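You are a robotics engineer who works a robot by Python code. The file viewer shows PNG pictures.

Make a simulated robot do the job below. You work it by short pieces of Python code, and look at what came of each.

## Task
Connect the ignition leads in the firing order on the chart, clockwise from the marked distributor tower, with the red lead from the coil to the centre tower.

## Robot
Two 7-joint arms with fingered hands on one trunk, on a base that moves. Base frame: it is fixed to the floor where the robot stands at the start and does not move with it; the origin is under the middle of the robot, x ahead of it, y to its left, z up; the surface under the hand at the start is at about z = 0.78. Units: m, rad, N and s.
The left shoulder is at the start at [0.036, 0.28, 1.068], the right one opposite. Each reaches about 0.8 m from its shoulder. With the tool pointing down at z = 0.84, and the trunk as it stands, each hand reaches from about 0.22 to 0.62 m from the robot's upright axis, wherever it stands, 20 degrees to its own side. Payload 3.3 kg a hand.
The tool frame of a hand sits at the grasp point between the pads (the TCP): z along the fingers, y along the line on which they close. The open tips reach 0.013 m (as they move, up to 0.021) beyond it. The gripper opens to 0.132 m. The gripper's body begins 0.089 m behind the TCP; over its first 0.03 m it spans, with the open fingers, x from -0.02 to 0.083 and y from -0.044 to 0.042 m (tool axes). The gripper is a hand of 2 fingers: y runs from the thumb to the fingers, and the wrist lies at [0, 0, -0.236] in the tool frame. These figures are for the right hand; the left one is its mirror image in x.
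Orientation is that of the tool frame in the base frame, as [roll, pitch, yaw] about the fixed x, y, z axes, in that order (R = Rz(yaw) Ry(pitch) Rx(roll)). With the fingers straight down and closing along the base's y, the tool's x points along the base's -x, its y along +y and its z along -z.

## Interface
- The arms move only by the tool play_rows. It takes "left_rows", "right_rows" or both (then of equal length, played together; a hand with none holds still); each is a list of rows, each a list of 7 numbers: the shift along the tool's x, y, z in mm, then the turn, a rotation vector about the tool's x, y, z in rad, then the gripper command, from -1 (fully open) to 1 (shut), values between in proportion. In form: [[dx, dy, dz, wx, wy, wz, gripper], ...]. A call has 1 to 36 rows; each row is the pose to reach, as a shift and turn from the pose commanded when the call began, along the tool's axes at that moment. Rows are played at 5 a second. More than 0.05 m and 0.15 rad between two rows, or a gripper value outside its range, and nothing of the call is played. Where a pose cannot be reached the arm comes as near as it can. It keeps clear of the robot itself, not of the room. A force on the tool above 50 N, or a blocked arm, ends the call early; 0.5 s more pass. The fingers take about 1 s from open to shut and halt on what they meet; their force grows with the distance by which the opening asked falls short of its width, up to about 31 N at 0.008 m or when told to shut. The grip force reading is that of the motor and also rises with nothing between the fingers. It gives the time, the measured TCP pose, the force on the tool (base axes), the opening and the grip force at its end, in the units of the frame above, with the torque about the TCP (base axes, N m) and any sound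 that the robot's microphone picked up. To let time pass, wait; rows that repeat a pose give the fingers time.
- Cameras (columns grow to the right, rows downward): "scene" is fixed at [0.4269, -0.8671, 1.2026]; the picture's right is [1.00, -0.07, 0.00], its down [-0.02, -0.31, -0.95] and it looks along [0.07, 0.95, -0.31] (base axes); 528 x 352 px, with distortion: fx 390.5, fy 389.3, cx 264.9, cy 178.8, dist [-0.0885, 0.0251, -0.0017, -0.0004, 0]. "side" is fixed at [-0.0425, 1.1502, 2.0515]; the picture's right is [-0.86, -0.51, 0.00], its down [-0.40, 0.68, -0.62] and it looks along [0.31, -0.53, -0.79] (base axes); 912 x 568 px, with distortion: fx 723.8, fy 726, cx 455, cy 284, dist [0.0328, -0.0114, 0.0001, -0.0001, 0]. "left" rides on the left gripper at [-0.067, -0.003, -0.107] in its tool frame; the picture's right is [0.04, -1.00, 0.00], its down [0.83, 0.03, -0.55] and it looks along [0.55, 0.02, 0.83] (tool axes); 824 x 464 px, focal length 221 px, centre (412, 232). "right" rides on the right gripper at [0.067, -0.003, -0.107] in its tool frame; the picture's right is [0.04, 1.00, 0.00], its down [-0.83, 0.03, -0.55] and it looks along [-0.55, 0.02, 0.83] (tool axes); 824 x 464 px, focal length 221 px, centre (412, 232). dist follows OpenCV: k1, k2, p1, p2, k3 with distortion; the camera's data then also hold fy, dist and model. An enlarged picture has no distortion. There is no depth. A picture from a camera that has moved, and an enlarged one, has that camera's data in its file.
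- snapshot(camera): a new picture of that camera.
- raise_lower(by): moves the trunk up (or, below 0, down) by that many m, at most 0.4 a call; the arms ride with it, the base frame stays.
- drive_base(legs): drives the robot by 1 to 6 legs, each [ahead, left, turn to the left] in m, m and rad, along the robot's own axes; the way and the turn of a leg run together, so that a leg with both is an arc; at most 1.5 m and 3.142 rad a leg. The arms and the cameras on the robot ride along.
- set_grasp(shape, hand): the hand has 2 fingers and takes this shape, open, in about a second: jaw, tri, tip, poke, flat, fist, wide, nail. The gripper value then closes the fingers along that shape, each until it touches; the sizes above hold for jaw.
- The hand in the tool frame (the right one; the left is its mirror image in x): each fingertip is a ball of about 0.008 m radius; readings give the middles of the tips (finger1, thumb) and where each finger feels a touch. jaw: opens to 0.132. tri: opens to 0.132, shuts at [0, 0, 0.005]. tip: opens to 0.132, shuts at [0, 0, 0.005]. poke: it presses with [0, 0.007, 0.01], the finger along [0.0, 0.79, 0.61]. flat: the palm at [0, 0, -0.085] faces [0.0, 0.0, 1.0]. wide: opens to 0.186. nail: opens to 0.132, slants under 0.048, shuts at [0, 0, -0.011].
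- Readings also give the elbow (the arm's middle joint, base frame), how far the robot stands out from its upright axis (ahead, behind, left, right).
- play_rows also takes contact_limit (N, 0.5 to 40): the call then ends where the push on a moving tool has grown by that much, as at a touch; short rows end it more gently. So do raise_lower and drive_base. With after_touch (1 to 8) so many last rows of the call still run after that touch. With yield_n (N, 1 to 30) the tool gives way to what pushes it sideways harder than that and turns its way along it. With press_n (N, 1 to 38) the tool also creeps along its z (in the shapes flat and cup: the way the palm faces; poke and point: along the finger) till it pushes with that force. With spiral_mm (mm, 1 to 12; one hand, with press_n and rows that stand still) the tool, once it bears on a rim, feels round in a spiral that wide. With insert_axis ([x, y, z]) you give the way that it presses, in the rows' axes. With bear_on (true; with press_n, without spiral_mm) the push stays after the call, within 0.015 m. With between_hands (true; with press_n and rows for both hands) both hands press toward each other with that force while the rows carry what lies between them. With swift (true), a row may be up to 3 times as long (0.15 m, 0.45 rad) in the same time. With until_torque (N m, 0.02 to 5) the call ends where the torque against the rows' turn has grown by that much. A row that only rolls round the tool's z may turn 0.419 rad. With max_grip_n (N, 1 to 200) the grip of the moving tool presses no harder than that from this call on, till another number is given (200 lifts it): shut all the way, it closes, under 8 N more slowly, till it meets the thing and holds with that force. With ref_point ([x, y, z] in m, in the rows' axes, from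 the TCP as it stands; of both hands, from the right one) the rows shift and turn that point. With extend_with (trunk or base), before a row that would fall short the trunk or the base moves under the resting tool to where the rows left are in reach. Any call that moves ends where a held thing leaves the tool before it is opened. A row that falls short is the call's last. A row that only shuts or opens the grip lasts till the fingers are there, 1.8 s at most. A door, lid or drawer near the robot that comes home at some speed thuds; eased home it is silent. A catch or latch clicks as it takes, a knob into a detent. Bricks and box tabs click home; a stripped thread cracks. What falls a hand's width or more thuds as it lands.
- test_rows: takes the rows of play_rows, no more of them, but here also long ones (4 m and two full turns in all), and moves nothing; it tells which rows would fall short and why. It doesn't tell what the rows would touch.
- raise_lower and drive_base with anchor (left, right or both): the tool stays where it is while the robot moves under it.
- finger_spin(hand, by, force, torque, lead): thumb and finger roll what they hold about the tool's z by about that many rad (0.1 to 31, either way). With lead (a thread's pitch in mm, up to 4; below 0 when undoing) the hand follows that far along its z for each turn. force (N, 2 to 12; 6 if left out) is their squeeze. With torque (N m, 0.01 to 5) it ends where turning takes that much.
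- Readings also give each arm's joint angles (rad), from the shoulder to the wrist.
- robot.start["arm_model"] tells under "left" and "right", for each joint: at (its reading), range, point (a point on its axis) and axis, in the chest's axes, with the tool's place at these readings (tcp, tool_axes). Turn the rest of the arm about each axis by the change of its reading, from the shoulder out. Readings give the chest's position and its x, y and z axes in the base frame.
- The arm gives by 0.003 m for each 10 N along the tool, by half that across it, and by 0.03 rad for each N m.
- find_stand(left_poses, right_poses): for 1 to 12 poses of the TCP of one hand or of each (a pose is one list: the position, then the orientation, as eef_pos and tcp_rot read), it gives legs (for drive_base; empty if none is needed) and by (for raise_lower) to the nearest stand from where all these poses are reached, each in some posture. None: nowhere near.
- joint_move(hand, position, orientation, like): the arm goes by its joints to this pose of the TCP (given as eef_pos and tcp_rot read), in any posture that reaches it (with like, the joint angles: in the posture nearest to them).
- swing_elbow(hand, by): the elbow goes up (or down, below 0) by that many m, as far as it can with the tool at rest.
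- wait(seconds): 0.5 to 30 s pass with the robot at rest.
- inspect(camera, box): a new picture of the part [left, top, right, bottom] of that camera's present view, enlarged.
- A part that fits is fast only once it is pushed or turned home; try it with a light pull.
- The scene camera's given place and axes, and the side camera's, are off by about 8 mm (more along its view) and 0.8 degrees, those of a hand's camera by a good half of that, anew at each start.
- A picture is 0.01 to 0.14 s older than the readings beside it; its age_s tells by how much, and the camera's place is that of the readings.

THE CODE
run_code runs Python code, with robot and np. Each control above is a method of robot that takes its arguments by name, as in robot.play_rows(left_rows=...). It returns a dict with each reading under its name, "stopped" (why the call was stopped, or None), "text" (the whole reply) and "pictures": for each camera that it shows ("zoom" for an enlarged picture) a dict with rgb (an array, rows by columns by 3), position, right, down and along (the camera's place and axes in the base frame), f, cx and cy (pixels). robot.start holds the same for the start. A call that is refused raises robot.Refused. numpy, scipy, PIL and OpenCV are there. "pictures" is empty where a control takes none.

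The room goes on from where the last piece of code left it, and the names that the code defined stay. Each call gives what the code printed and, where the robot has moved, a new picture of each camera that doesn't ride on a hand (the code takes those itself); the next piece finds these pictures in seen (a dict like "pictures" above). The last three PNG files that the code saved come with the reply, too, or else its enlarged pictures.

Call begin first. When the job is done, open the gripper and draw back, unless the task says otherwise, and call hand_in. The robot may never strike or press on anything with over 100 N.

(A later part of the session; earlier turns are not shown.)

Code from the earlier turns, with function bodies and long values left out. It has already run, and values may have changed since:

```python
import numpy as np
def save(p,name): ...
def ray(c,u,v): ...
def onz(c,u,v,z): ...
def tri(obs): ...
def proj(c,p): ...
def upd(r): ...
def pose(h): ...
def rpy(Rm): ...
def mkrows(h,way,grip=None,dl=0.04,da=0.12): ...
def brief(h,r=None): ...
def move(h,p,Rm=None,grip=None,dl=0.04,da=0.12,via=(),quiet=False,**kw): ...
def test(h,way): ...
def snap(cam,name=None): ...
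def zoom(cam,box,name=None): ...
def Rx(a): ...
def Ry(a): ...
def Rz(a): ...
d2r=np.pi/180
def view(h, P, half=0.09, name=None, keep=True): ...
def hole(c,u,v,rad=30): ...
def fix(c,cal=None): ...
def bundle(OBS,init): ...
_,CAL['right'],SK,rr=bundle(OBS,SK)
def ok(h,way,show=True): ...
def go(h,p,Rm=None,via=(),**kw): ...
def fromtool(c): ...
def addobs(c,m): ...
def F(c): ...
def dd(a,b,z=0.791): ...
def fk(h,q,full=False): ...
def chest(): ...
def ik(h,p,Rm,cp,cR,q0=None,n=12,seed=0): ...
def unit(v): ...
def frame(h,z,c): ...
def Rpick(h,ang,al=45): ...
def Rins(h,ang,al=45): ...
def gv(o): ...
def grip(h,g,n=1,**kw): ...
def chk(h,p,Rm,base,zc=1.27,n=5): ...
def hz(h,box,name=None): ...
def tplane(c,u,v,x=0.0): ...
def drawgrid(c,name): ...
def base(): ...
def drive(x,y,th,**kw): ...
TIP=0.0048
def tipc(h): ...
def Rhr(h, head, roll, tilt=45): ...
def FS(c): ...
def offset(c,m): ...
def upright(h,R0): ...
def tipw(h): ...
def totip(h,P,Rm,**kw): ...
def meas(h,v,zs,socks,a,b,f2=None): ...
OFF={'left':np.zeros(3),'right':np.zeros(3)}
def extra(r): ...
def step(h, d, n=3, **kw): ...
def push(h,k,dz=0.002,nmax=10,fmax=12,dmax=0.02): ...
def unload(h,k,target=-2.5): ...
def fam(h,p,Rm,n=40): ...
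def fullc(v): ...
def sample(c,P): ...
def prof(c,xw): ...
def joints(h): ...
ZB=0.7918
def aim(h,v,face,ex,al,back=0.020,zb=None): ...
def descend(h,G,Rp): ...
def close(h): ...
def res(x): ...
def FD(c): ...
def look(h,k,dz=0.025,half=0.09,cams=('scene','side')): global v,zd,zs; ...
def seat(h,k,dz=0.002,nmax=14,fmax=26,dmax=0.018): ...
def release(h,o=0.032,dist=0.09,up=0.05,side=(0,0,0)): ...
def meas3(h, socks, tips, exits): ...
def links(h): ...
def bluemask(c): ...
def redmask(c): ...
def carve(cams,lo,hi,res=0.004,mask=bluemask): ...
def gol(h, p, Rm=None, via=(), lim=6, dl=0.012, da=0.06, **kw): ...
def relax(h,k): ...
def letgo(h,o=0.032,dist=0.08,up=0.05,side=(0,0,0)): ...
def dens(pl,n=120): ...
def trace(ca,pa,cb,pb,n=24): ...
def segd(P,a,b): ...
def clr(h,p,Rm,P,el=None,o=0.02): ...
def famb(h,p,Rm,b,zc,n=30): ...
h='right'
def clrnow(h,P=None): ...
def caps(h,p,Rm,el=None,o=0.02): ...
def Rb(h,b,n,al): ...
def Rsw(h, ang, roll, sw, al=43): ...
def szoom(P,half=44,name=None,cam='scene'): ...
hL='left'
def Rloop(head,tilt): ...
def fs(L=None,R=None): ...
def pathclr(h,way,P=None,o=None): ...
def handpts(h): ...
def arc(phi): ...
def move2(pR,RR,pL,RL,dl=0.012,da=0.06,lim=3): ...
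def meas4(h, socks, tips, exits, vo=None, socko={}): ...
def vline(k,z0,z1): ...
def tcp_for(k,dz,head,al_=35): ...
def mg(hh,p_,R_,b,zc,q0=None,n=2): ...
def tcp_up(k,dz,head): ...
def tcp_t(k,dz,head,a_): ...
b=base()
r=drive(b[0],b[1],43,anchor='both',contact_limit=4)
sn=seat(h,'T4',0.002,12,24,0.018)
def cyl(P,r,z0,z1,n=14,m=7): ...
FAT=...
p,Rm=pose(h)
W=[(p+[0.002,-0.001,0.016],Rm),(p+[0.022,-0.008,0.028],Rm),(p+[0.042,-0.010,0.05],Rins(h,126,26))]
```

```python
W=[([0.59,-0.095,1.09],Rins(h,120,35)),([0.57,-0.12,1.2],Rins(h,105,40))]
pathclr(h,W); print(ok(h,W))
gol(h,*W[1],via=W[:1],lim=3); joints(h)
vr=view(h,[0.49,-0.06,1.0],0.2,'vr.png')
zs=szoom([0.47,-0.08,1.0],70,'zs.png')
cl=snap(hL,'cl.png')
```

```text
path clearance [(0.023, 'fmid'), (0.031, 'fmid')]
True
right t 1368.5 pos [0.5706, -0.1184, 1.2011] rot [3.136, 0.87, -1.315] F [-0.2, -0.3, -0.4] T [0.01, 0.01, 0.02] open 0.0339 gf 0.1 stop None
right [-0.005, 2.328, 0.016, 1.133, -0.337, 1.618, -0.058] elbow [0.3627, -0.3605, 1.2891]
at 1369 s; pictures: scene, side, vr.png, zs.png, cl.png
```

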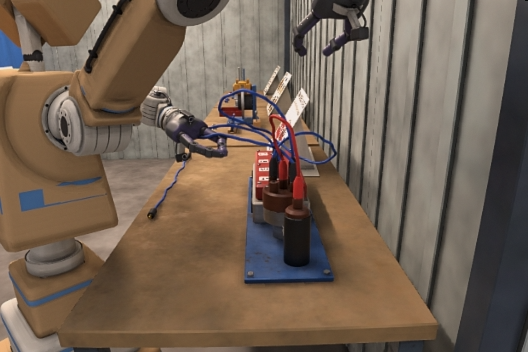

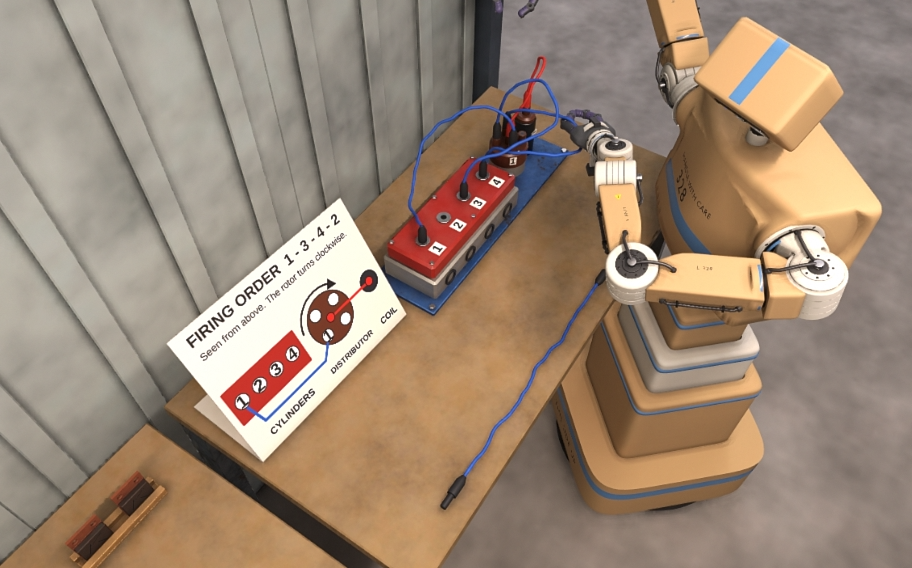

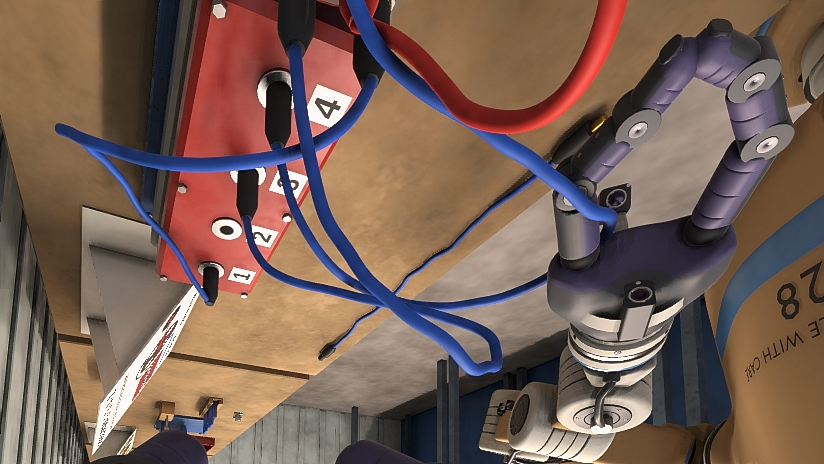

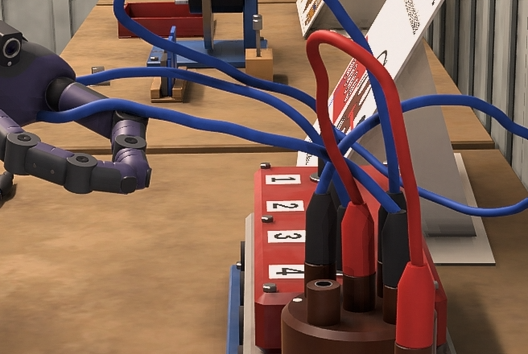

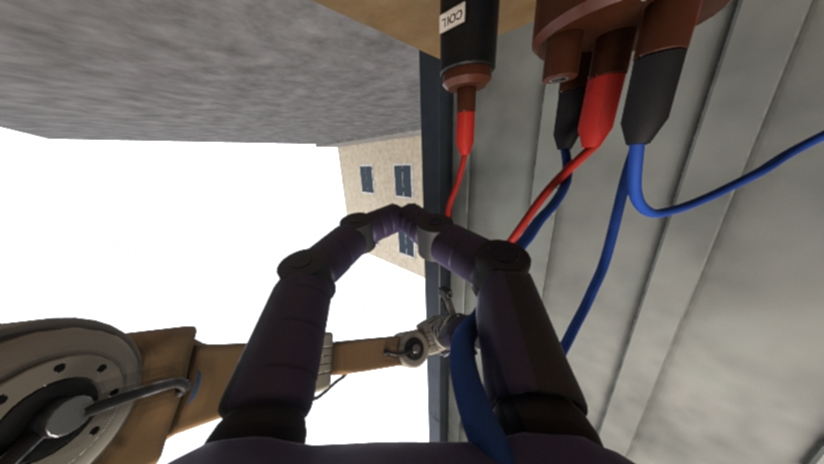

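```python
gol(h,[0.45,-0.17,1.22],Rins(h,85,42),lim=3,dl=0.02); joints(h)
gol(hL,[0.36,-0.085,1.0],Rloop(-46,74),lim=2,dl=0.006); joints(hL)
b=base(); r=drive(b[0],b[1],20,anchor='left',contact_limit=4); print(r['text'].split('\n')[-1])
r=drive(-0.11,-0.04,20,anchor='left',contact_limit=4); print(r['text'].split('\n')[-1]); joints(hL)
zs=szoom([0.45,-0.08,1.0],75,'zs.png')
zd=szoom([0.46,-0.06,1.0],95,'zd.png','side')
```

```text
right t 1374.3 pos [0.4502, -0.1708, 1.2198] rot [-3.137, 0.845, -1.655] F [-0.2, 0.6, 0.5] T [-0.03, 0.01, 0.0] open 0.0339 gf 0.0 stop None
right [0.803, 2.438, -0.178, 1.784, -0.71, 1.314, 0.166] elbow [0.2246, -0.4583, 1.2699]
left t 1376.4 pos [0.3676, -0.0893, 1.0007] rot [3.138, -1.291, -0.809] F [2.6, 1.0, 0.0] T [0.01, 0.05, -0.1] open 0.0 gf 30.9 stop stopped in row 7 (left hand): the force on the tool changed by as much as was asked; the commanded pose now lies on the row's line, as far along as the tool got
[]
Traceback (most recent call last):
  File "code247", line 2, in <module>
    gol(hL,[0.36,-0.085,1.0],Rloop(-46,74),lim=2,dl=0.006); joints(hL)
    ~~~^^^^^^^^^^^^^^^^^^^^^^^^^^^^^^^^^^^^^^^^^^^^^^^^^^^
  File "code93", line 9, in gol
    if r['stopped'] or extra(r): brief(h); print(extra(r)); raise RuntimeError('stopped')
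                                                            ^^^^^^^^^^^^^^^^^^^^^^^^^^^^^
RuntimeError: stopped
at 1376 s; pictures: scene, side
```

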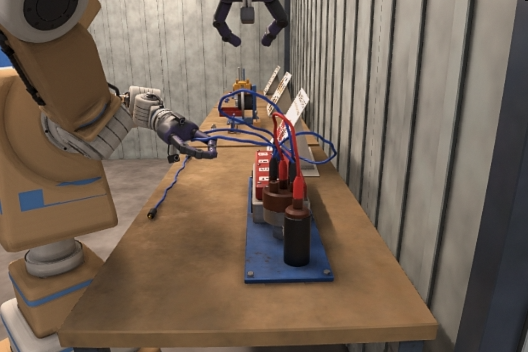

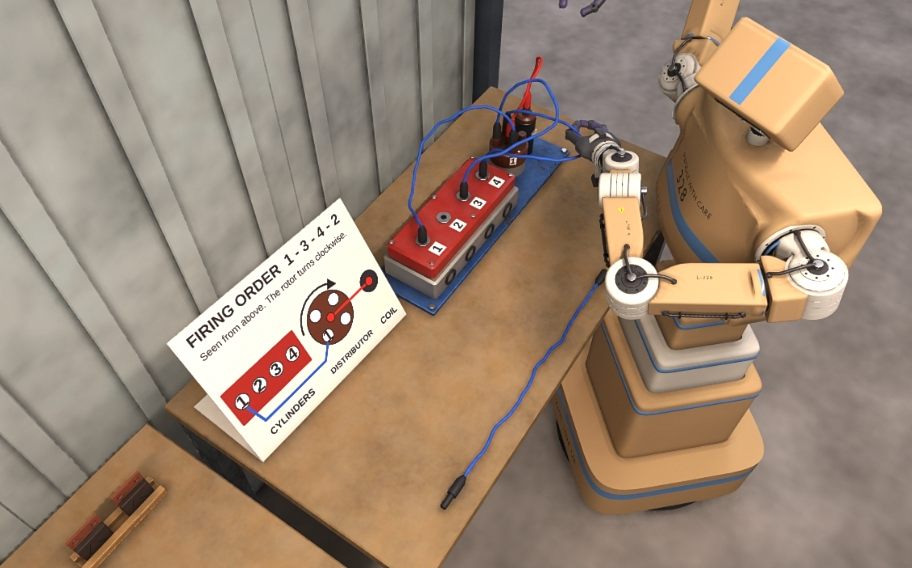

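```python
brief(hL)
vr=view(h,[0.45,-0.04,1.0],0.2,'vr.png')
zs=szoom([0.45,-0.08,1.0],75,'zs.png')
zd=szoom([0.46,-0.04,0.99],95,'zd.png','side')
```

```text
left t 1376.4 pos [0.3676, -0.0893, 1.0007] rot [3.138, -1.291, -0.809] F [2.6, 1.0, 0.0] T [0.01, 0.05, -0.1] open 0.0 gf 30.9 stop stopped in row 7 (left hand): the force on the tool changed by as much as was asked; the commanded pose now lies on the row's line, as far along as the tool got
at 1376 s; pictures: vr.png, zs.png, zd.png
```

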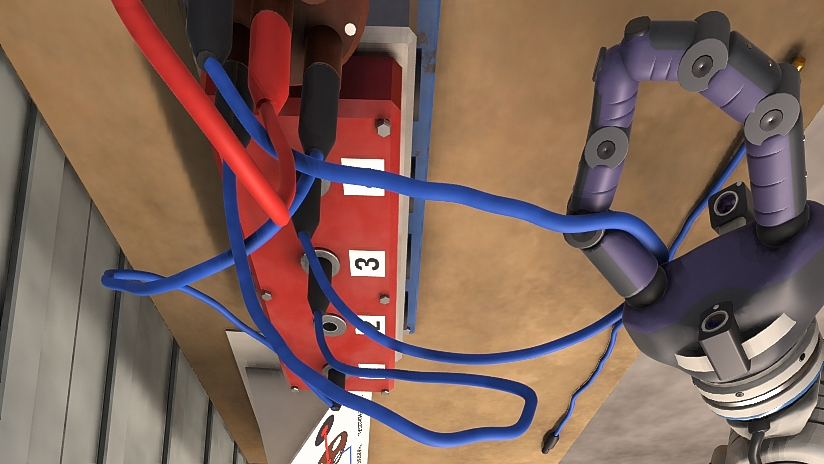

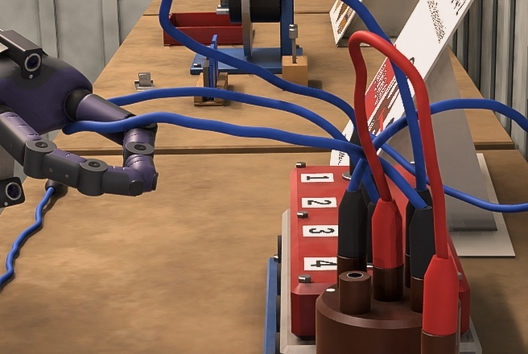

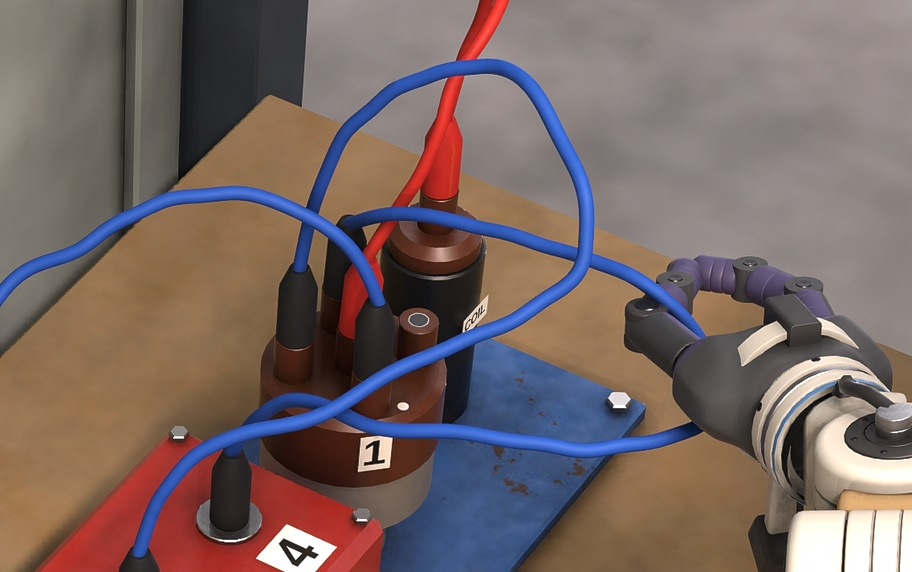

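```python
fv=F(vr); fs_=FS(zs); fd=FD(zd)
def shifted(c,d): 
    c=dict(c); c['position']=np.array(c['position'])-d; return c
fv=shifted(fv,OFF[h])
BU=trace(fv,[(208,62),(240,112),(278,155),(330,170),(400,185),(470,200),(560,220),(620,222)],fs_,[(418,205),(395,180),(365,158),(330,143),(280,136),(220,125),(160,118),(100,128)],n=12)
BUd=trace(fd,[(350,222),(380,215),(420,213),(470,222),(530,240),(590,260),(650,285)],fs_,[(418,205),(395,180),(365,158),(330,143),(280,136),(220,125),(160,118),(125,123)],n=12)
print(np.c_[BU,BUd])
RC=trace(fd,[(368,258),(390,222),(415,185),(437,140),(455,80),(475,30)],fs_,[(385,200),(372,165),(362,130),(362,90),(355,55)],n=8)
RC2=trace(fv,[(266,103),(285,140),(294,175),(285,215)],fs_,[(385,200),(372,165),(362,130),(362,90),(353,45),(362,35)],n=8)
print(np.c_[RC,RC2])
z1=view(h,[0.505,-0.055,1.0],0.05,'z1.png',keep=False)
z2=view(hL,[0.505,-0.055,0.99],0.08,'z2.png',keep=False)
z3=szoom([0.505,-0.055,0.99],38,'z3.png','side')
```

```text
[[ 0.5337 -0.0748  0.9757  0.5324 -0.074   0.9758]
 [ 0.5299 -0.0567  0.975   0.521  -0.07    0.9868]
 [ 0.5159 -0.05    0.9881  0.5084 -0.0655  0.9967]
 [ 0.5006 -0.0521  0.9997  0.4943 -0.0632  1.0049]
 [ 0.4825 -0.0556  1.0087  0.479  -0.0604  1.0109]
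 [ 0.4625 -0.0541  1.0124  0.4627 -0.0605  1.0138]
 [ 0.4423 -0.0522  1.0156  0.4463 -0.0591  1.0164]
 [ 0.4222 -0.051   1.0196  0.4301 -0.057   1.0193]
 [ 0.4021 -0.0486  1.0224  0.4139 -0.0548  1.0221]
 [ 0.3819 -0.0454  1.0244  0.3975 -0.0529  1.024 ]
 [ 0.3623 -0.0406  1.0215  0.3811 -0.0503  1.0256]
 [ 0.3457 -0.0316  1.0152  0.3646 -0.0496  1.025 ]]
[[ 0.5143 -0.0563  0.9742  0.5151 -0.0554  0.9733]
 [ 0.5081 -0.0511  0.99    0.5096 -0.0558  0.9858]
 [ 0.503  -0.0607  1.0055  0.503  -0.0656  1.0046]
 [ 0.4985 -0.0716  1.0205  0.4985 -0.069   1.02  ]
 [ 0.4969 -0.0837  1.0351  0.4983 -0.0701  1.034 ]
 [ 0.4954 -0.0883  1.0533  0.496  -0.0822  1.0522]
 [ 0.4925 -0.0922  1.0697  0.4919 -0.0977  1.0676]
 [ 0.4932 -0.1109  1.0744  0.4905 -0.1132  1.083 ]]
at 1376 s; pictures: z1.png, z2.png, z3.png
```

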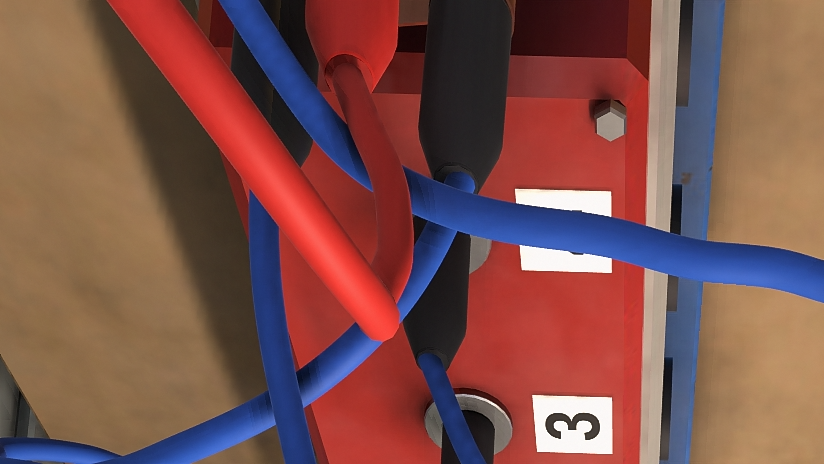

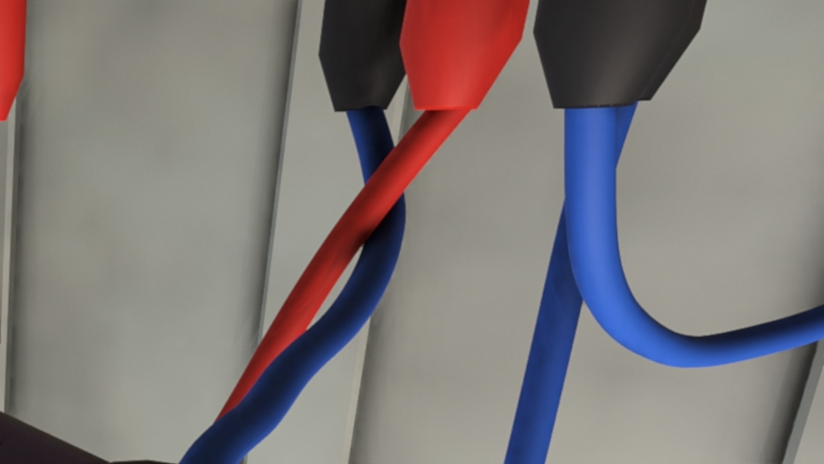

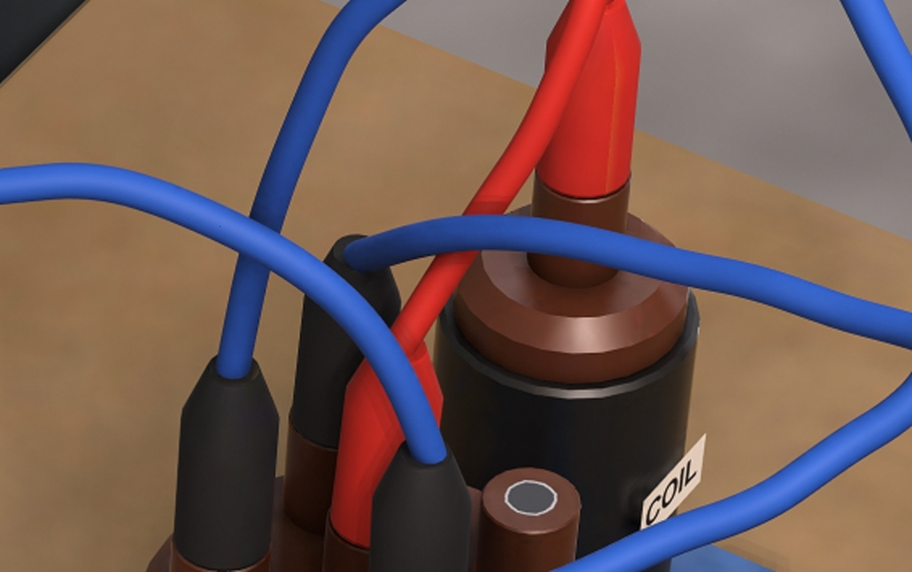

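```python
gol(hL,[0.385,-0.085,0.995],Rloop(-50,75),lim=4,dl=0.006); joints(hL)
b=base(); r=drive(b[0],b[1],15,anchor='left',contact_limit=4); print(r['text'].split('\n')[-1])
r=drive(-0.12,0.0,15,anchor='left',contact_limit=4); print(r['text'].split('\n')[-1]); joints(hL); brief(hL)
zs=szoom([0.45,-0.08,1.0],75,'zs.png')
zd=szoom([0.46,-0.04,1.0],95,'zd.png','side')
```

```text
left t 1377.6 pos [0.3835, -0.0856, 0.9953] rot [-3.13, -1.31, -0.871] F [-0.4, 0.4, 0.3] T [-0.01, -0.01, 0.03] open 0.0 gf 30.6 stop None
left [1.388, -0.206, -1.377, 1.618, -0.461, -0.295, -0.173] elbow [0.0847, 0.3043, 1.0283]
base [-0.0142, -0.0418, 0.266] stop None L [0.384, -0.0857, 0.995] R [0.3462, -0.3624, 1.2185]
stops so far: 1
base [-0.126, -0.004, 0.264] stop None L [0.384, -0.0879, 0.9943] R [0.2395, -0.3224, 1.2179]
stops so far: 1
left [1.388, -0.01, -1.309, 1.51, -0.419, -0.44, -0.175] elbow [0.1175, 0.3268, 1.0266]
left t 1384.8 pos [0.384, -0.0879, 0.9943] rot [-3.134, -1.307, -0.867] F [0.5, -0.3, 0.5] T [0.02, 0.02, 0.01] open 0.0 gf 31.5 stop None
at 1385 s; pictures: scene, side, zs.png, zd.png
```

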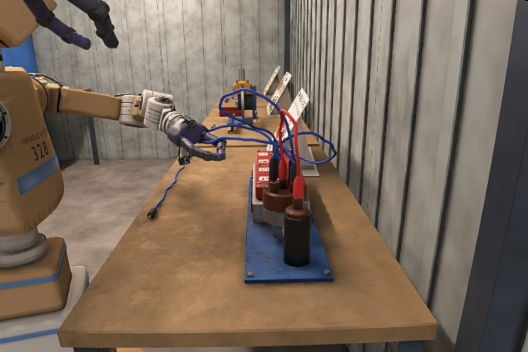

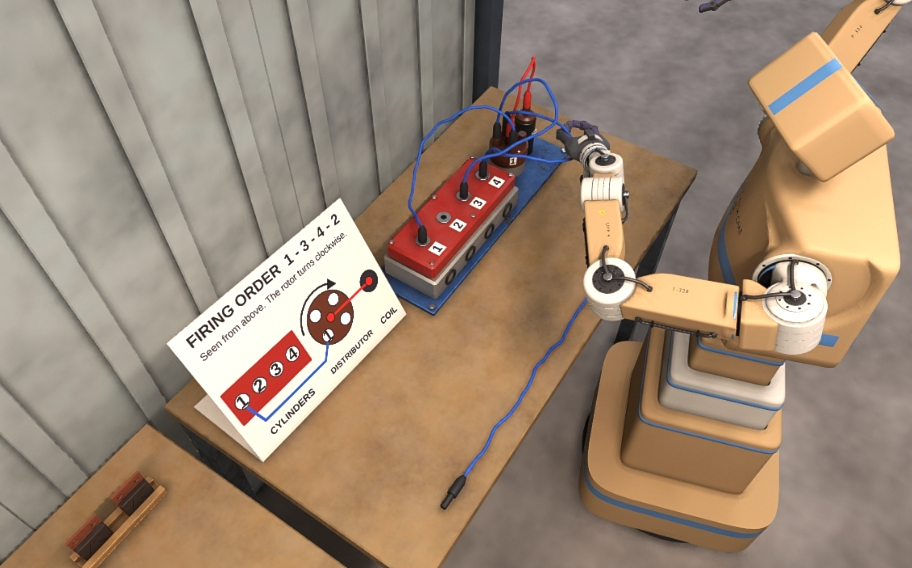

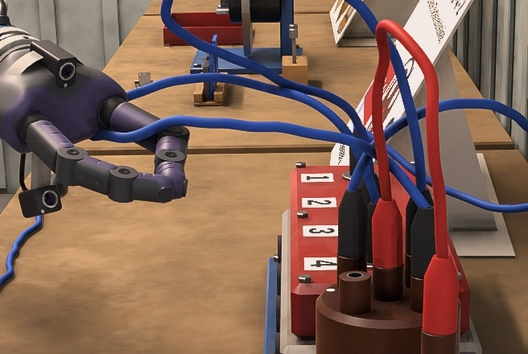

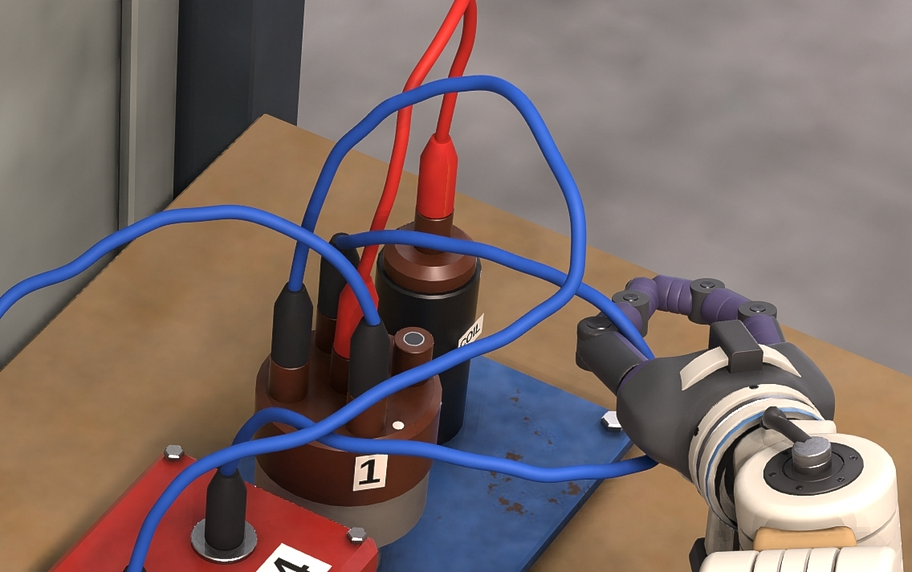

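```python
W=[([0.372,-0.05,0.978],Rloop(-62,77)),([0.362,-0.005,0.965],Rloop(-72,78))]
pathclr(hL,W); print(ok(hL,W))
gol(hL,*W[1],via=W[:1],lim=2.5,dl=0.006,da=0.04); joints(hL)
vr=view(h,[0.43,-0.02,0.98],0.2,'vr.png')
zs=szoom([0.43,-0.04,0.98],75,'zs.png')
zd=szoom([0.44,-0.0,0.98],95,'zd.png','side')
```

```text
path clearance [(0.048, 'palm'), (0.055, 'palm')]
True
left t 1389.5 pos [0.3634, -0.0105, 0.9657] rot [-3.134, -1.353, -1.251] F [2.6, -1.7, -0.3] T [0.04, 0.06, -0.17] open 0.0 gf 31.2 stop stopped in row 8 (left hand): the force on the tool changed by as much as was asked; the commanded pose now lies on the row's line, as far along as the tool got
[]
Traceback (most recent call last):
  File "code251", line 3, in <module>
    gol(hL,*W[1],via=W[:1],lim=2.5,dl=0.006,da=0.04); joints(hL)
    ~~~^^^^^^^^^^^^^^^^^^^^^^^^^^^^^^^^^^^^^^^^^^^^^
  File "code93", line 9, in gol
    if r['stopped'] or extra(r): brief(h); print(extra(r)); raise RuntimeError('stopped')
                                                            ^^^^^^^^^^^^^^^^^^^^^^^^^^^^^
RuntimeError: stopped
at 1390 s; pictures: scene, side
```

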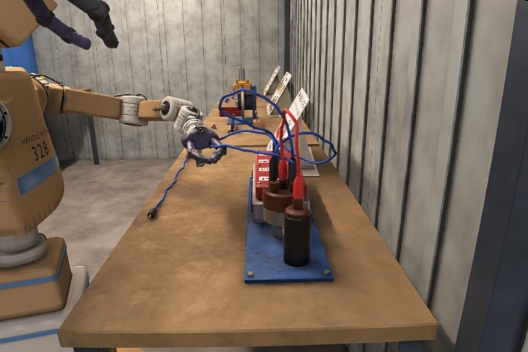

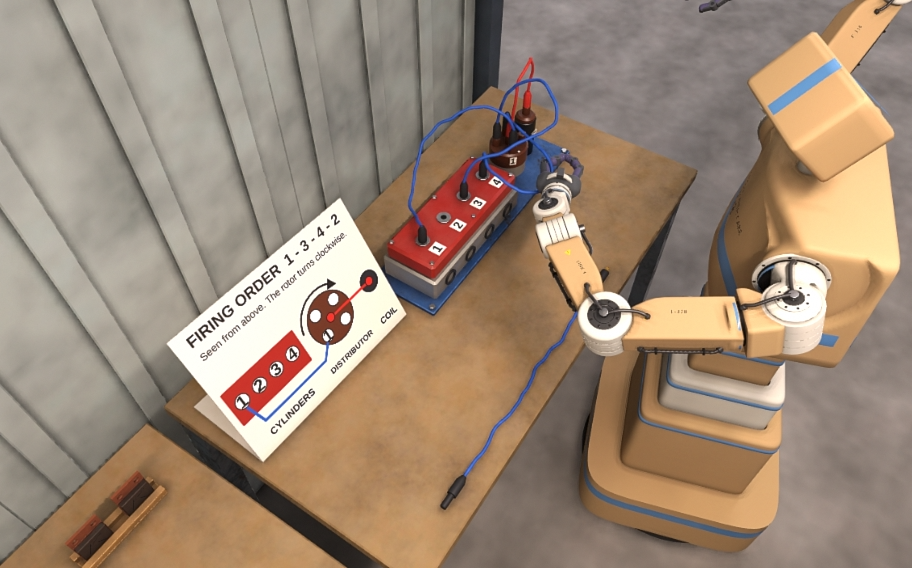

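```python
p,Rm=pose(hL)
gol(hL,p+[0.012,-0.01,0.0],Rm,lim=5,dl=0.005)
vr=view(h,[0.43,-0.0,0.98],0.16,'vr.png')
zs=szoom([0.43,-0.04,0.98],70,'zs.png')
zd=szoom([0.44,0.02,0.97],90,'zd.png','side')
```

```text
left t 1391.0 pos [0.3749, -0.0201, 0.9671] rot [-3.126, -1.358, -1.253] F [-0.3, 0.0, 0.0] T [0.02, 0.02, 0.01] open 0.0 gf 31.1 stop None
at 1391 s; pictures: scene, side, vr.png, zs.png, zd.png
```

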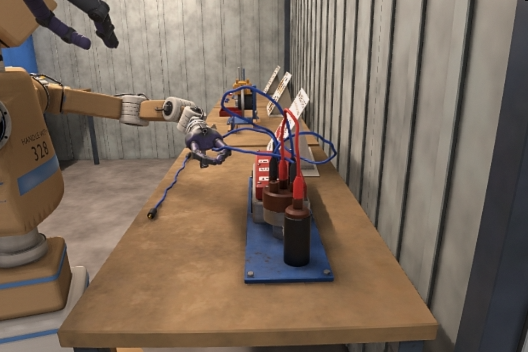

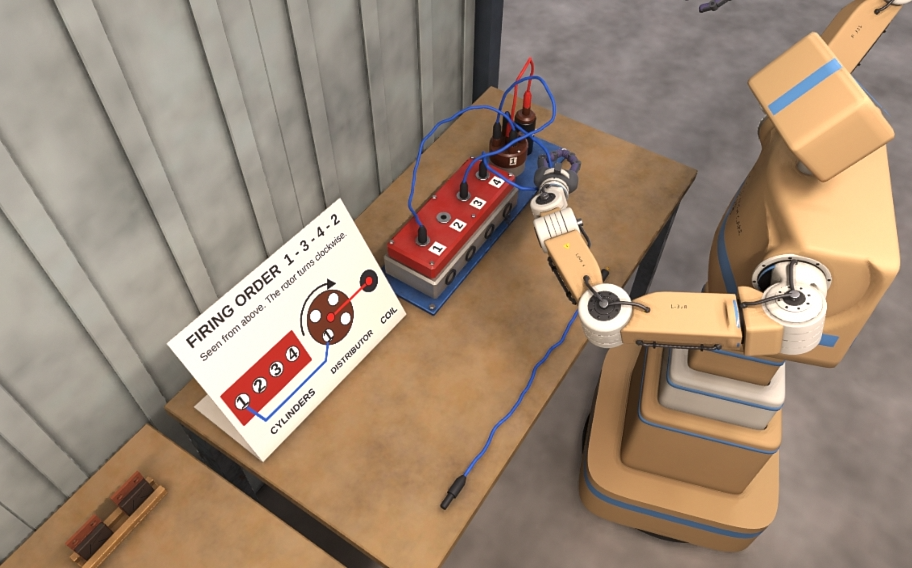

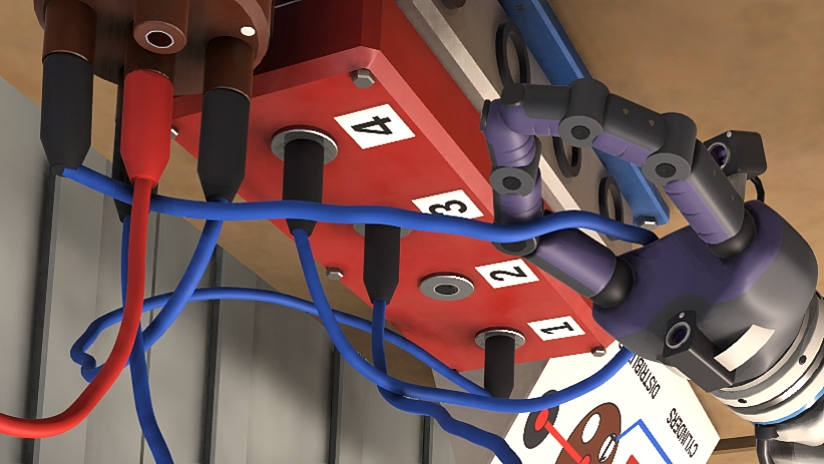

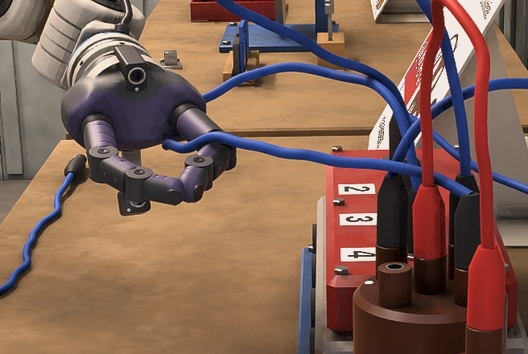

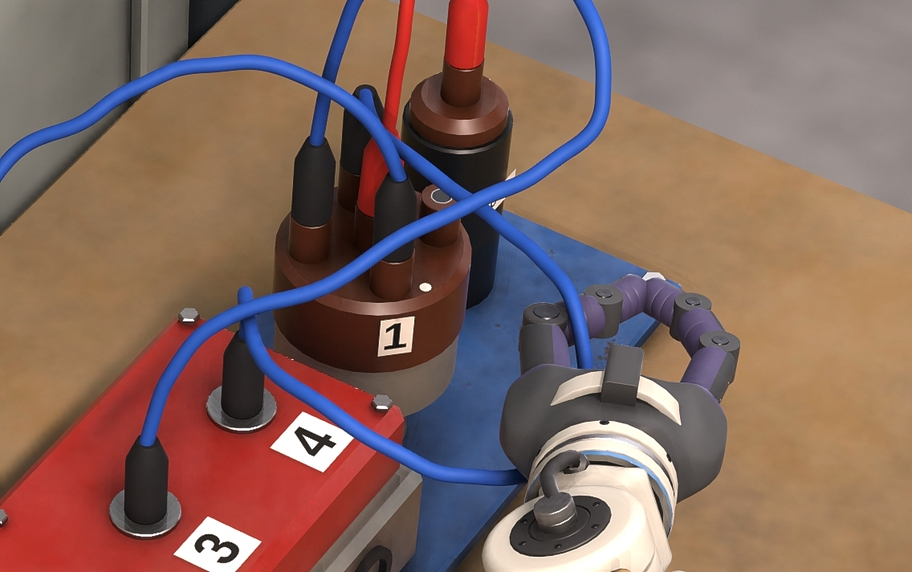

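```python
grip(hL,gv(0.11),2)
p,Rm=pose(hL)
gol(hL,p-0.05*Rm[:,2]+[0,0,-0.008],Rm,lim=2.5,dl=0.006)
vr=view(h,[0.43,0.02,0.98],0.16,'vr.png')
zs=szoom([0.43,-0.04,0.98],70,'zs.png')
zd=szoom([0.44,0.02,0.97],90,'zd.png','side')
```

```text
left t 1392.6 pos [0.3748, -0.0202, 0.967] rot [-3.127, -1.358, -1.254] F [0.6, 1.3, -0.5] T [-0.01, 0.02, 0.02] open 0.1086 gf 0.1 stop None
  tips [[0.0001, 0.0629, 0.0052], [-0.0007, -0.0637, 0.0054]]
left t 1395.2 pos [0.3592, 0.0273, 0.9686] rot [-3.127, -1.358, -1.254] F [0.4, -0.4, -1.3] T [0.01, 0.03, 0.02] open 0.1086 gf 0.1 stop None
at 1395 s; pictures: scene, side, vr.png, zs.png, zd.png
```

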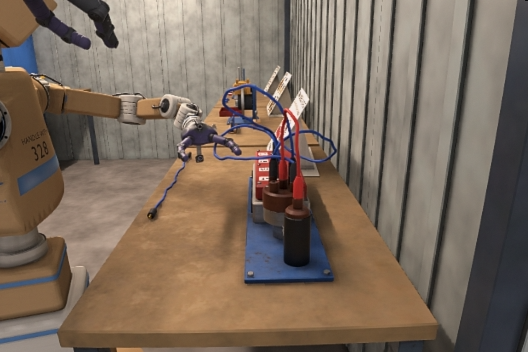

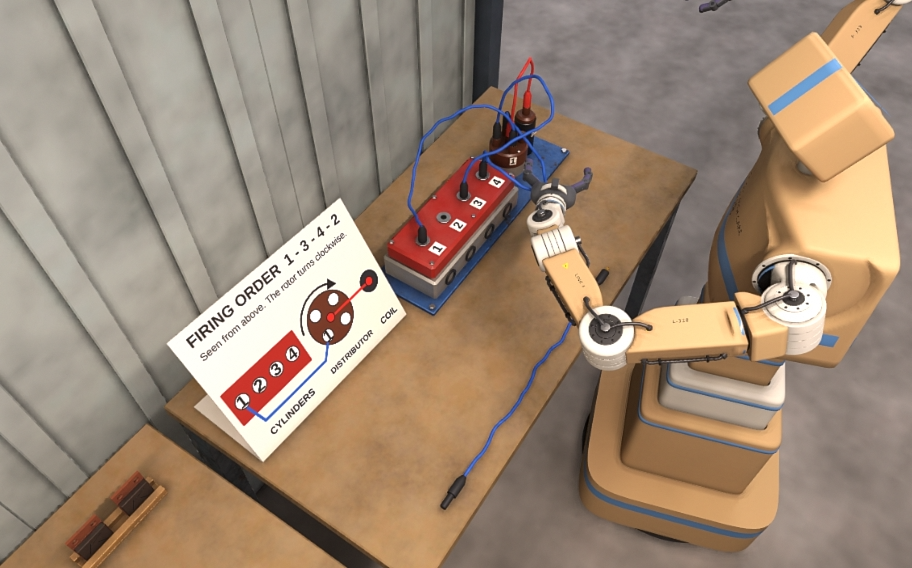

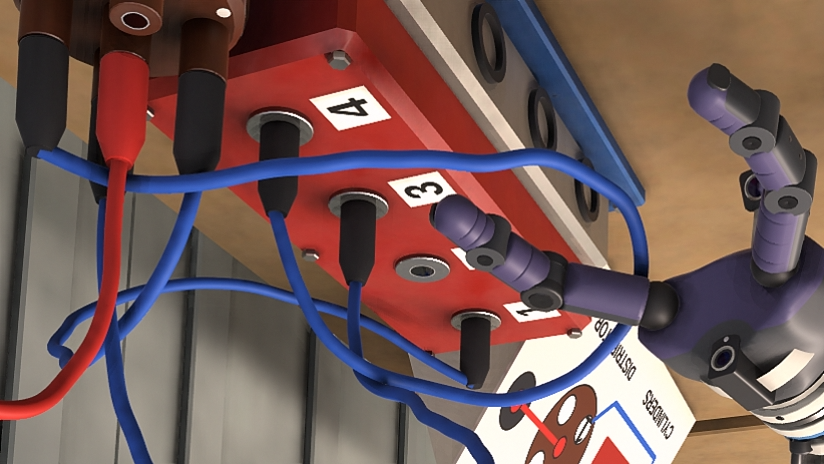

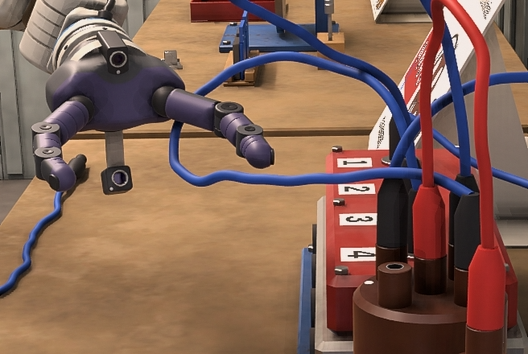

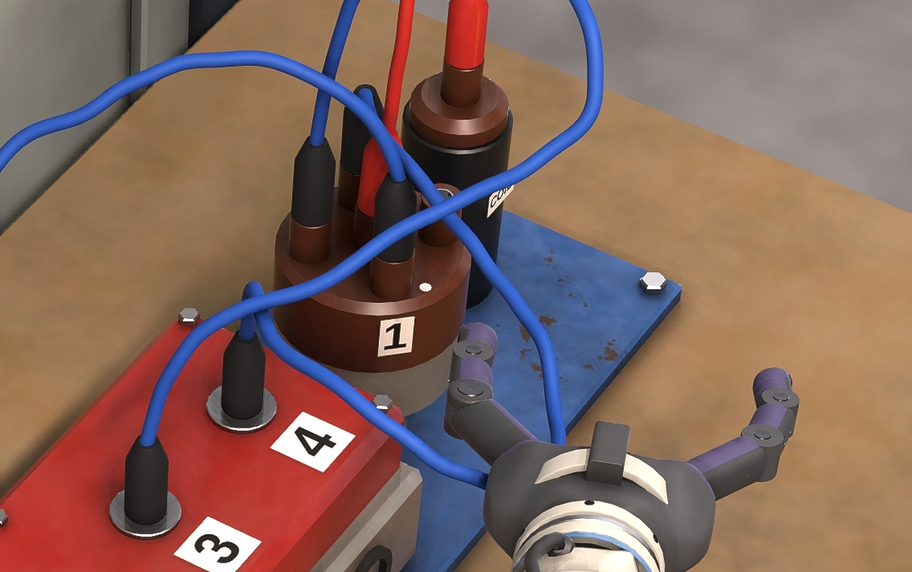

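```python
p,Rm=pose(hL)
gol(hL,[0.27,0.05,1.02],Rm,via=[([0.30,0.03,0.985],Rm)],lim=2.5,dl=0.01)
r=upd(robot.wait(seconds=2))
vr=view(h,[0.44,0.0,0.98],0.18,'vr.png')
zs=szoom([0.45,-0.04,0.98],70,'zs.png')
zd=szoom([0.46,0.02,0.97],100,'zd.png','side')
```

```text
left t 1400.9 pos [0.2708, 0.0471, 1.0209] rot [-3.123, -1.358, -1.257] F [-0.5, 0.1, 0.5] T [0.0, -0.02, 0.02] open 0.1086 gf 0.2 stop None
at 1403 s; pictures: scene, side, vr.png, zs.png, zd.png
```

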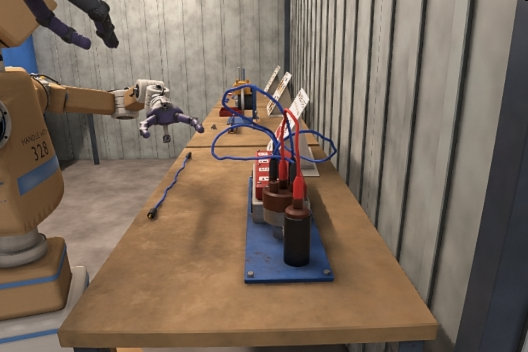

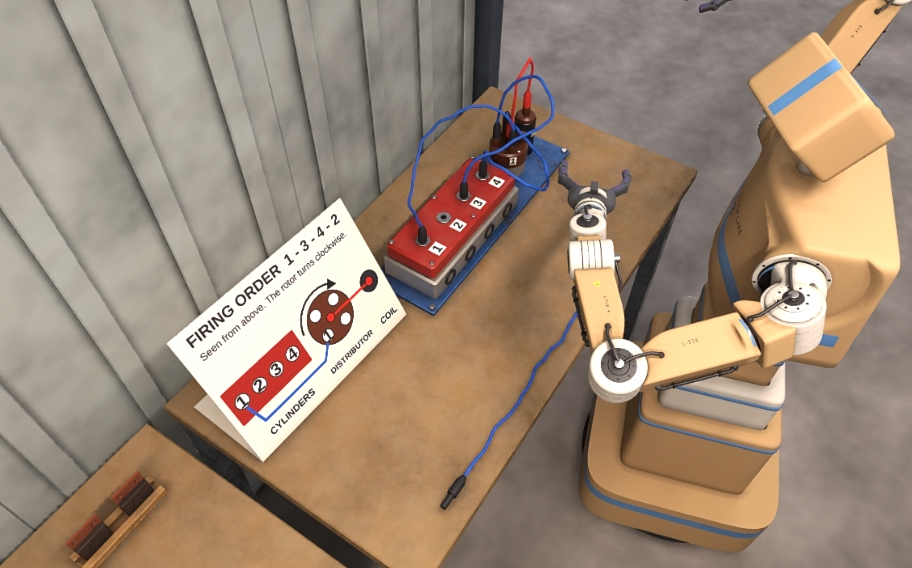

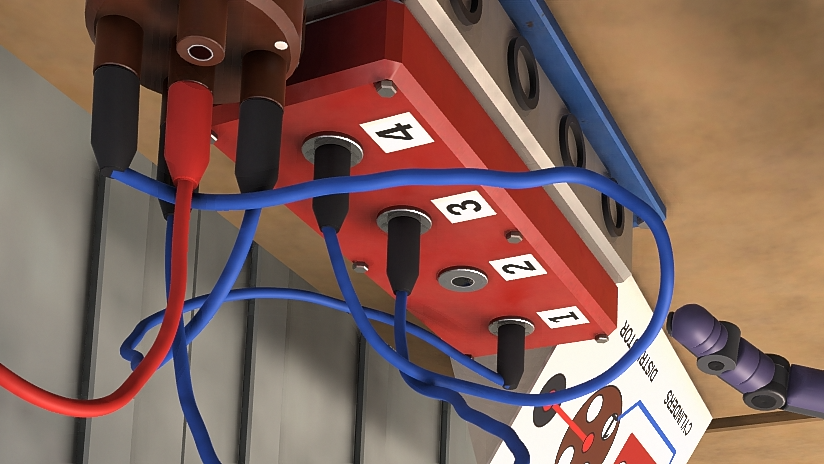

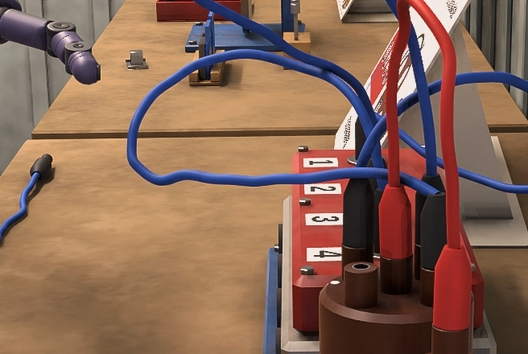

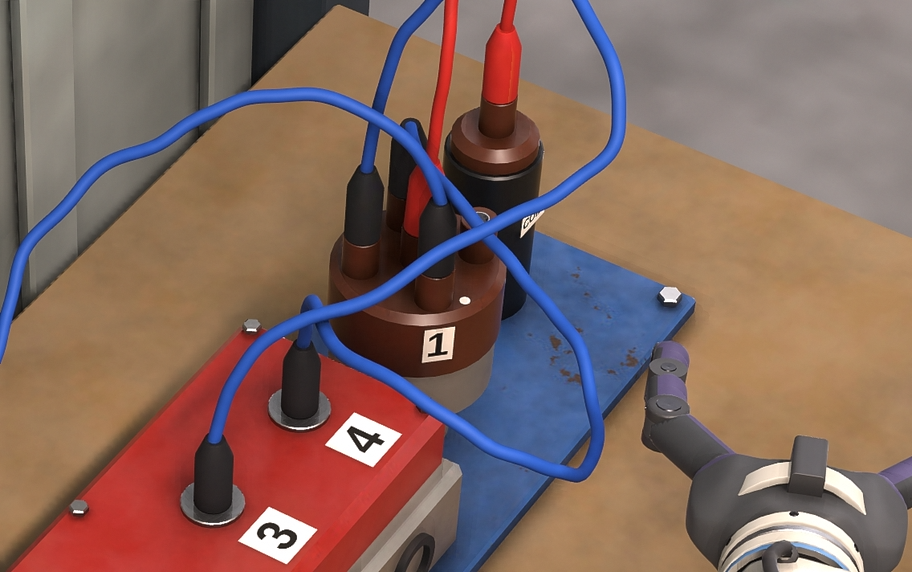

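```python
print(ZB,TIP)
zs=szoom([0.19,0.11,0.79],30,'zs.png')
zd=szoom([0.2,0.11,0.79],60,'zd.png','side')
```

```text
0.7918 0.0048
at 1403 s; pictures: zs.png, zd.png
```

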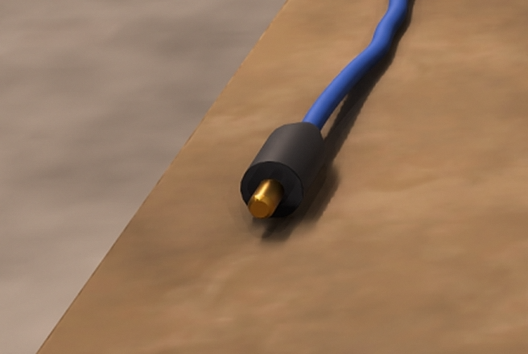

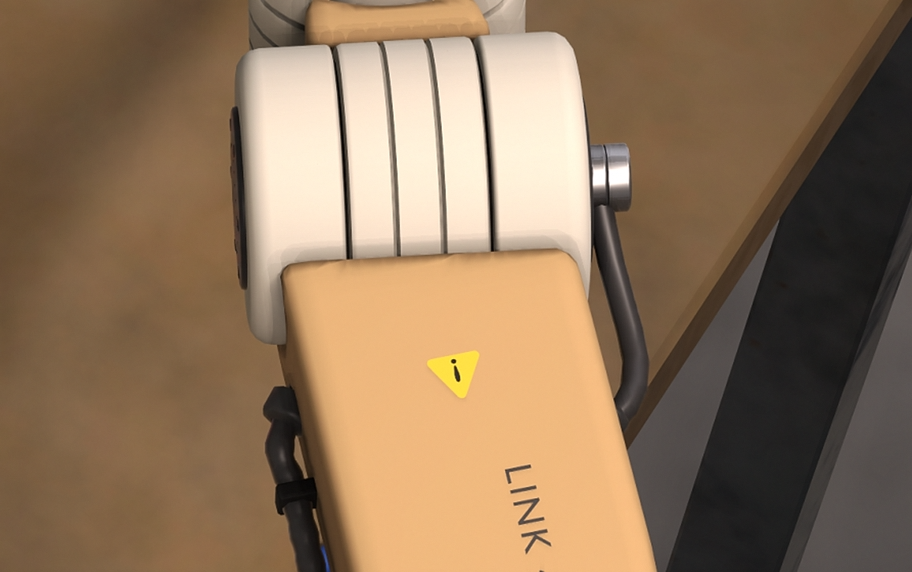

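```python
fsc=FS(zs); print(onz(fsc,273,190,ZB),onz(fsc,312,128,ZB),onz(fsc,260,207,ZB))
G0=np.array([0.19,0.115,ZB]); al=30
PLg=np.array([0.035*np.cos(al*d2r),0,0.0048+0.035*np.sin(al*d2r)])
poses=[(G0,Rpick(h,-92,al)),(G0+[0.02,-0.02,0.1],Rpick(h,-100,0)),(G0+[0.05,-0.08,0.15],Rins(h,70,55)),([0.36,-0.12,0.97],Rins(h,48,al)),(SK['T2']+[0,0,-0.015]-Rins(h,45,al)@PLg,Rins(h,45,al))]
for b in ((-0.11,0.2,0),(-0.11,0.28,0),(-0.15,0.25,5),(-0.11,0.25,10),(-0.11,0.33,0)):
    for zc in (1.15,1.25):
        out=[];q=None
        s=famb(h,*poses[0],b,zc,12)
        s.sort(key=lambda x:-x[2])
        if not s: print(b,zc,None); continue
        q=s[0][1]; q0=q.copy()
        for P_,R_ in poses:
            m=mg(h,P_,R_,b,zc,q,1); out.append(m[0])
            if m[1] is not None: q=m[1]
        print(b,zc,out,np.round(q0,2),np.round(q,2))
```

```text
[0.1886 0.0833 0.7918] [0.1911 0.1308 0.7918] [0.1873 0.0711 0.7918]
(-0.11, 0.2, 0) 1.15 None
(-0.11, 0.2, 0) 1.25 None
(-0.11, 0.28, 0) 1.15 None
(-0.11, 0.28, 0) 1.25 None
(-0.15, 0.25, 5) 1.15 None
(-0.15, 0.25, 5) 1.25 None
(-0.11, 0.25, 10) 1.15 [0.17, 0.21, 0.06, 0.6, 0.84] [ 1.95 -0.37 -2.46  1.81 -0.94  0.47  0.6 ] [ 1.05  1.33 -1.04  1.49 -0.63  0.34 -0.36]
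(-0.11, 0.25, 10) 1.25 [0.08, 0.28, 0.17, 0.73, 0.98] [ 1.56 -0.39 -2.57  1.5  -1.04  0.32  0.48] [ 0.72  1.19 -0.91  1.34 -0.48  0.36 -0.53]
(-0.11, 0.33, 0) 1.15 None
(-0.11, 0.33, 0) 1.25 None
at 1403 s; pictures: none, as the robot has not moved
```

```python
G0=np.array([0.1895,0.105,ZB])
for al in (30,24):
  PLg=np.array([0.035*np.cos(al*d2r),0,0.0048+0.035*np.sin(al*d2r)])
  poses=[(G0,Rpick(h,-93,al)),(G0+[0.02,-0.02,0.1],Rpick(h,-100,0)),(G0+[0.07,-0.08,0.15],Rins(h,65,55)),([0.36,-0.12,0.97],Rins(h,48,al)),(SK['T2']+[0,0,-0.015]-Rins(h,45,al)@PLg,Rins(h,45,al))]
  for b in ((-0.15,0.25,20),(-0.15,0.35,10),(-0.15,0.42,5),(-0.2,0.3,18),(-0.2,0.2,28)):
    zc=1.18
    out=[]
    m=mg(h,*poses[0],b,zc,[1.7,-0.2,-2.2,1.6,-0.9,0.4,0.5],3); q=m[1]; q0=q
    if q is None: print(al,b,None); continue
    for P_,R_ in poses:
        m=mg(h,P_,R_,b,zc,q,1); out.append(m[0])
        if m[1] is not None: q=m[1]
    print(al,b,zc,out,np.round(q0,2),np.round(q,2))
```

```text
30 (-0.15, 0.25, 20) 1.18 [0.17, 0.15, 0.12, 0.59, 1.03] [ 1.68  0.01 -2.29  1.8  -1.3   0.23  0.51] [ 0.74  1.53 -1.    1.48 -0.32  0.43 -0.27]
30 (-0.15, 0.35, 10) 1.18 [0.14, 0.17, 0.39, 0.93, 0.64] [ 1.69  0.13 -2.33  1.86 -1.32  0.09  0.3 ] [ 1.36  1.09 -1.46  0.68 -0.72  0.84 -0.7 ]
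30 (-0.15, 0.42, 5) 1.18 [0.12, 0.13, 0.25, 0.59, -1] [ 1.69  0.26 -2.34  1.86 -1.35 -0.02  0.12] [ 1.59  1.24 -1.92  0.63 -0.72  1.24 -0.82]
30 (-0.2, 0.3, 18) 1.18 [0.13, 0.16, 0.44, 0.8, 0.74] [ 1.68  0.16 -2.32  1.7  -1.33  0.17  0.26] [ 1.2   1.22 -1.22  0.81 -0.72  0.68 -0.65]
30 (-0.2, 0.2, 28) 1.18 [0.15, 0.2, 0.14, 0.53, 0.96] [ 1.67  0.07 -2.3   1.61 -1.32  0.31  0.41] [ 0.68  1.6  -1.05  1.49 -0.18  0.37 -0.16]
24 (-0.15, 0.25, 20) 1.18 [0.19, 0.15, 0.12, 0.62, 1.02] [ 1.69  0.13 -2.24  1.91 -1.27  0.13  0.53] [ 0.6   1.54 -1.02  1.47 -0.05  0.47 -0.21]
24 (-0.15, 0.35, 10) 1.18 [0.17, 0.17, 0.39, 0.92, 0.65] [ 1.7   0.26 -2.28  1.94 -1.3   0.01  0.28] [ 1.22  1.11 -1.32  0.69 -0.62  0.89 -0.68]
24 (-0.15, 0.42, 5) 1.18 [0.14, 0.13, 0.25, 0.62, -1] [ 1.7   0.4  -2.28  1.92 -1.33 -0.08  0.06] [ 1.39  1.28 -1.74  0.66 -0.47  1.29 -0.66]
24 (-0.2, 0.3, 18) 1.18 [0.16, 0.16, 0.44, 0.82, 0.81] [ 1.69  0.28 -2.27  1.8  -1.31  0.08  0.25] [ 1.01  1.23 -1.07  0.84 -0.57  0.74 -0.61]
24 (-0.2, 0.2, 28) 1.18 [0.18, 0.2, 0.14, 0.58, 0.96] [ 1.68  0.19 -2.24  1.74 -1.29  0.2   0.45] [ 0.53  1.61 -1.05  1.48  0.09  0.39 -0.09]
at 1403 s; pictures: none, as the robot has not moved
```

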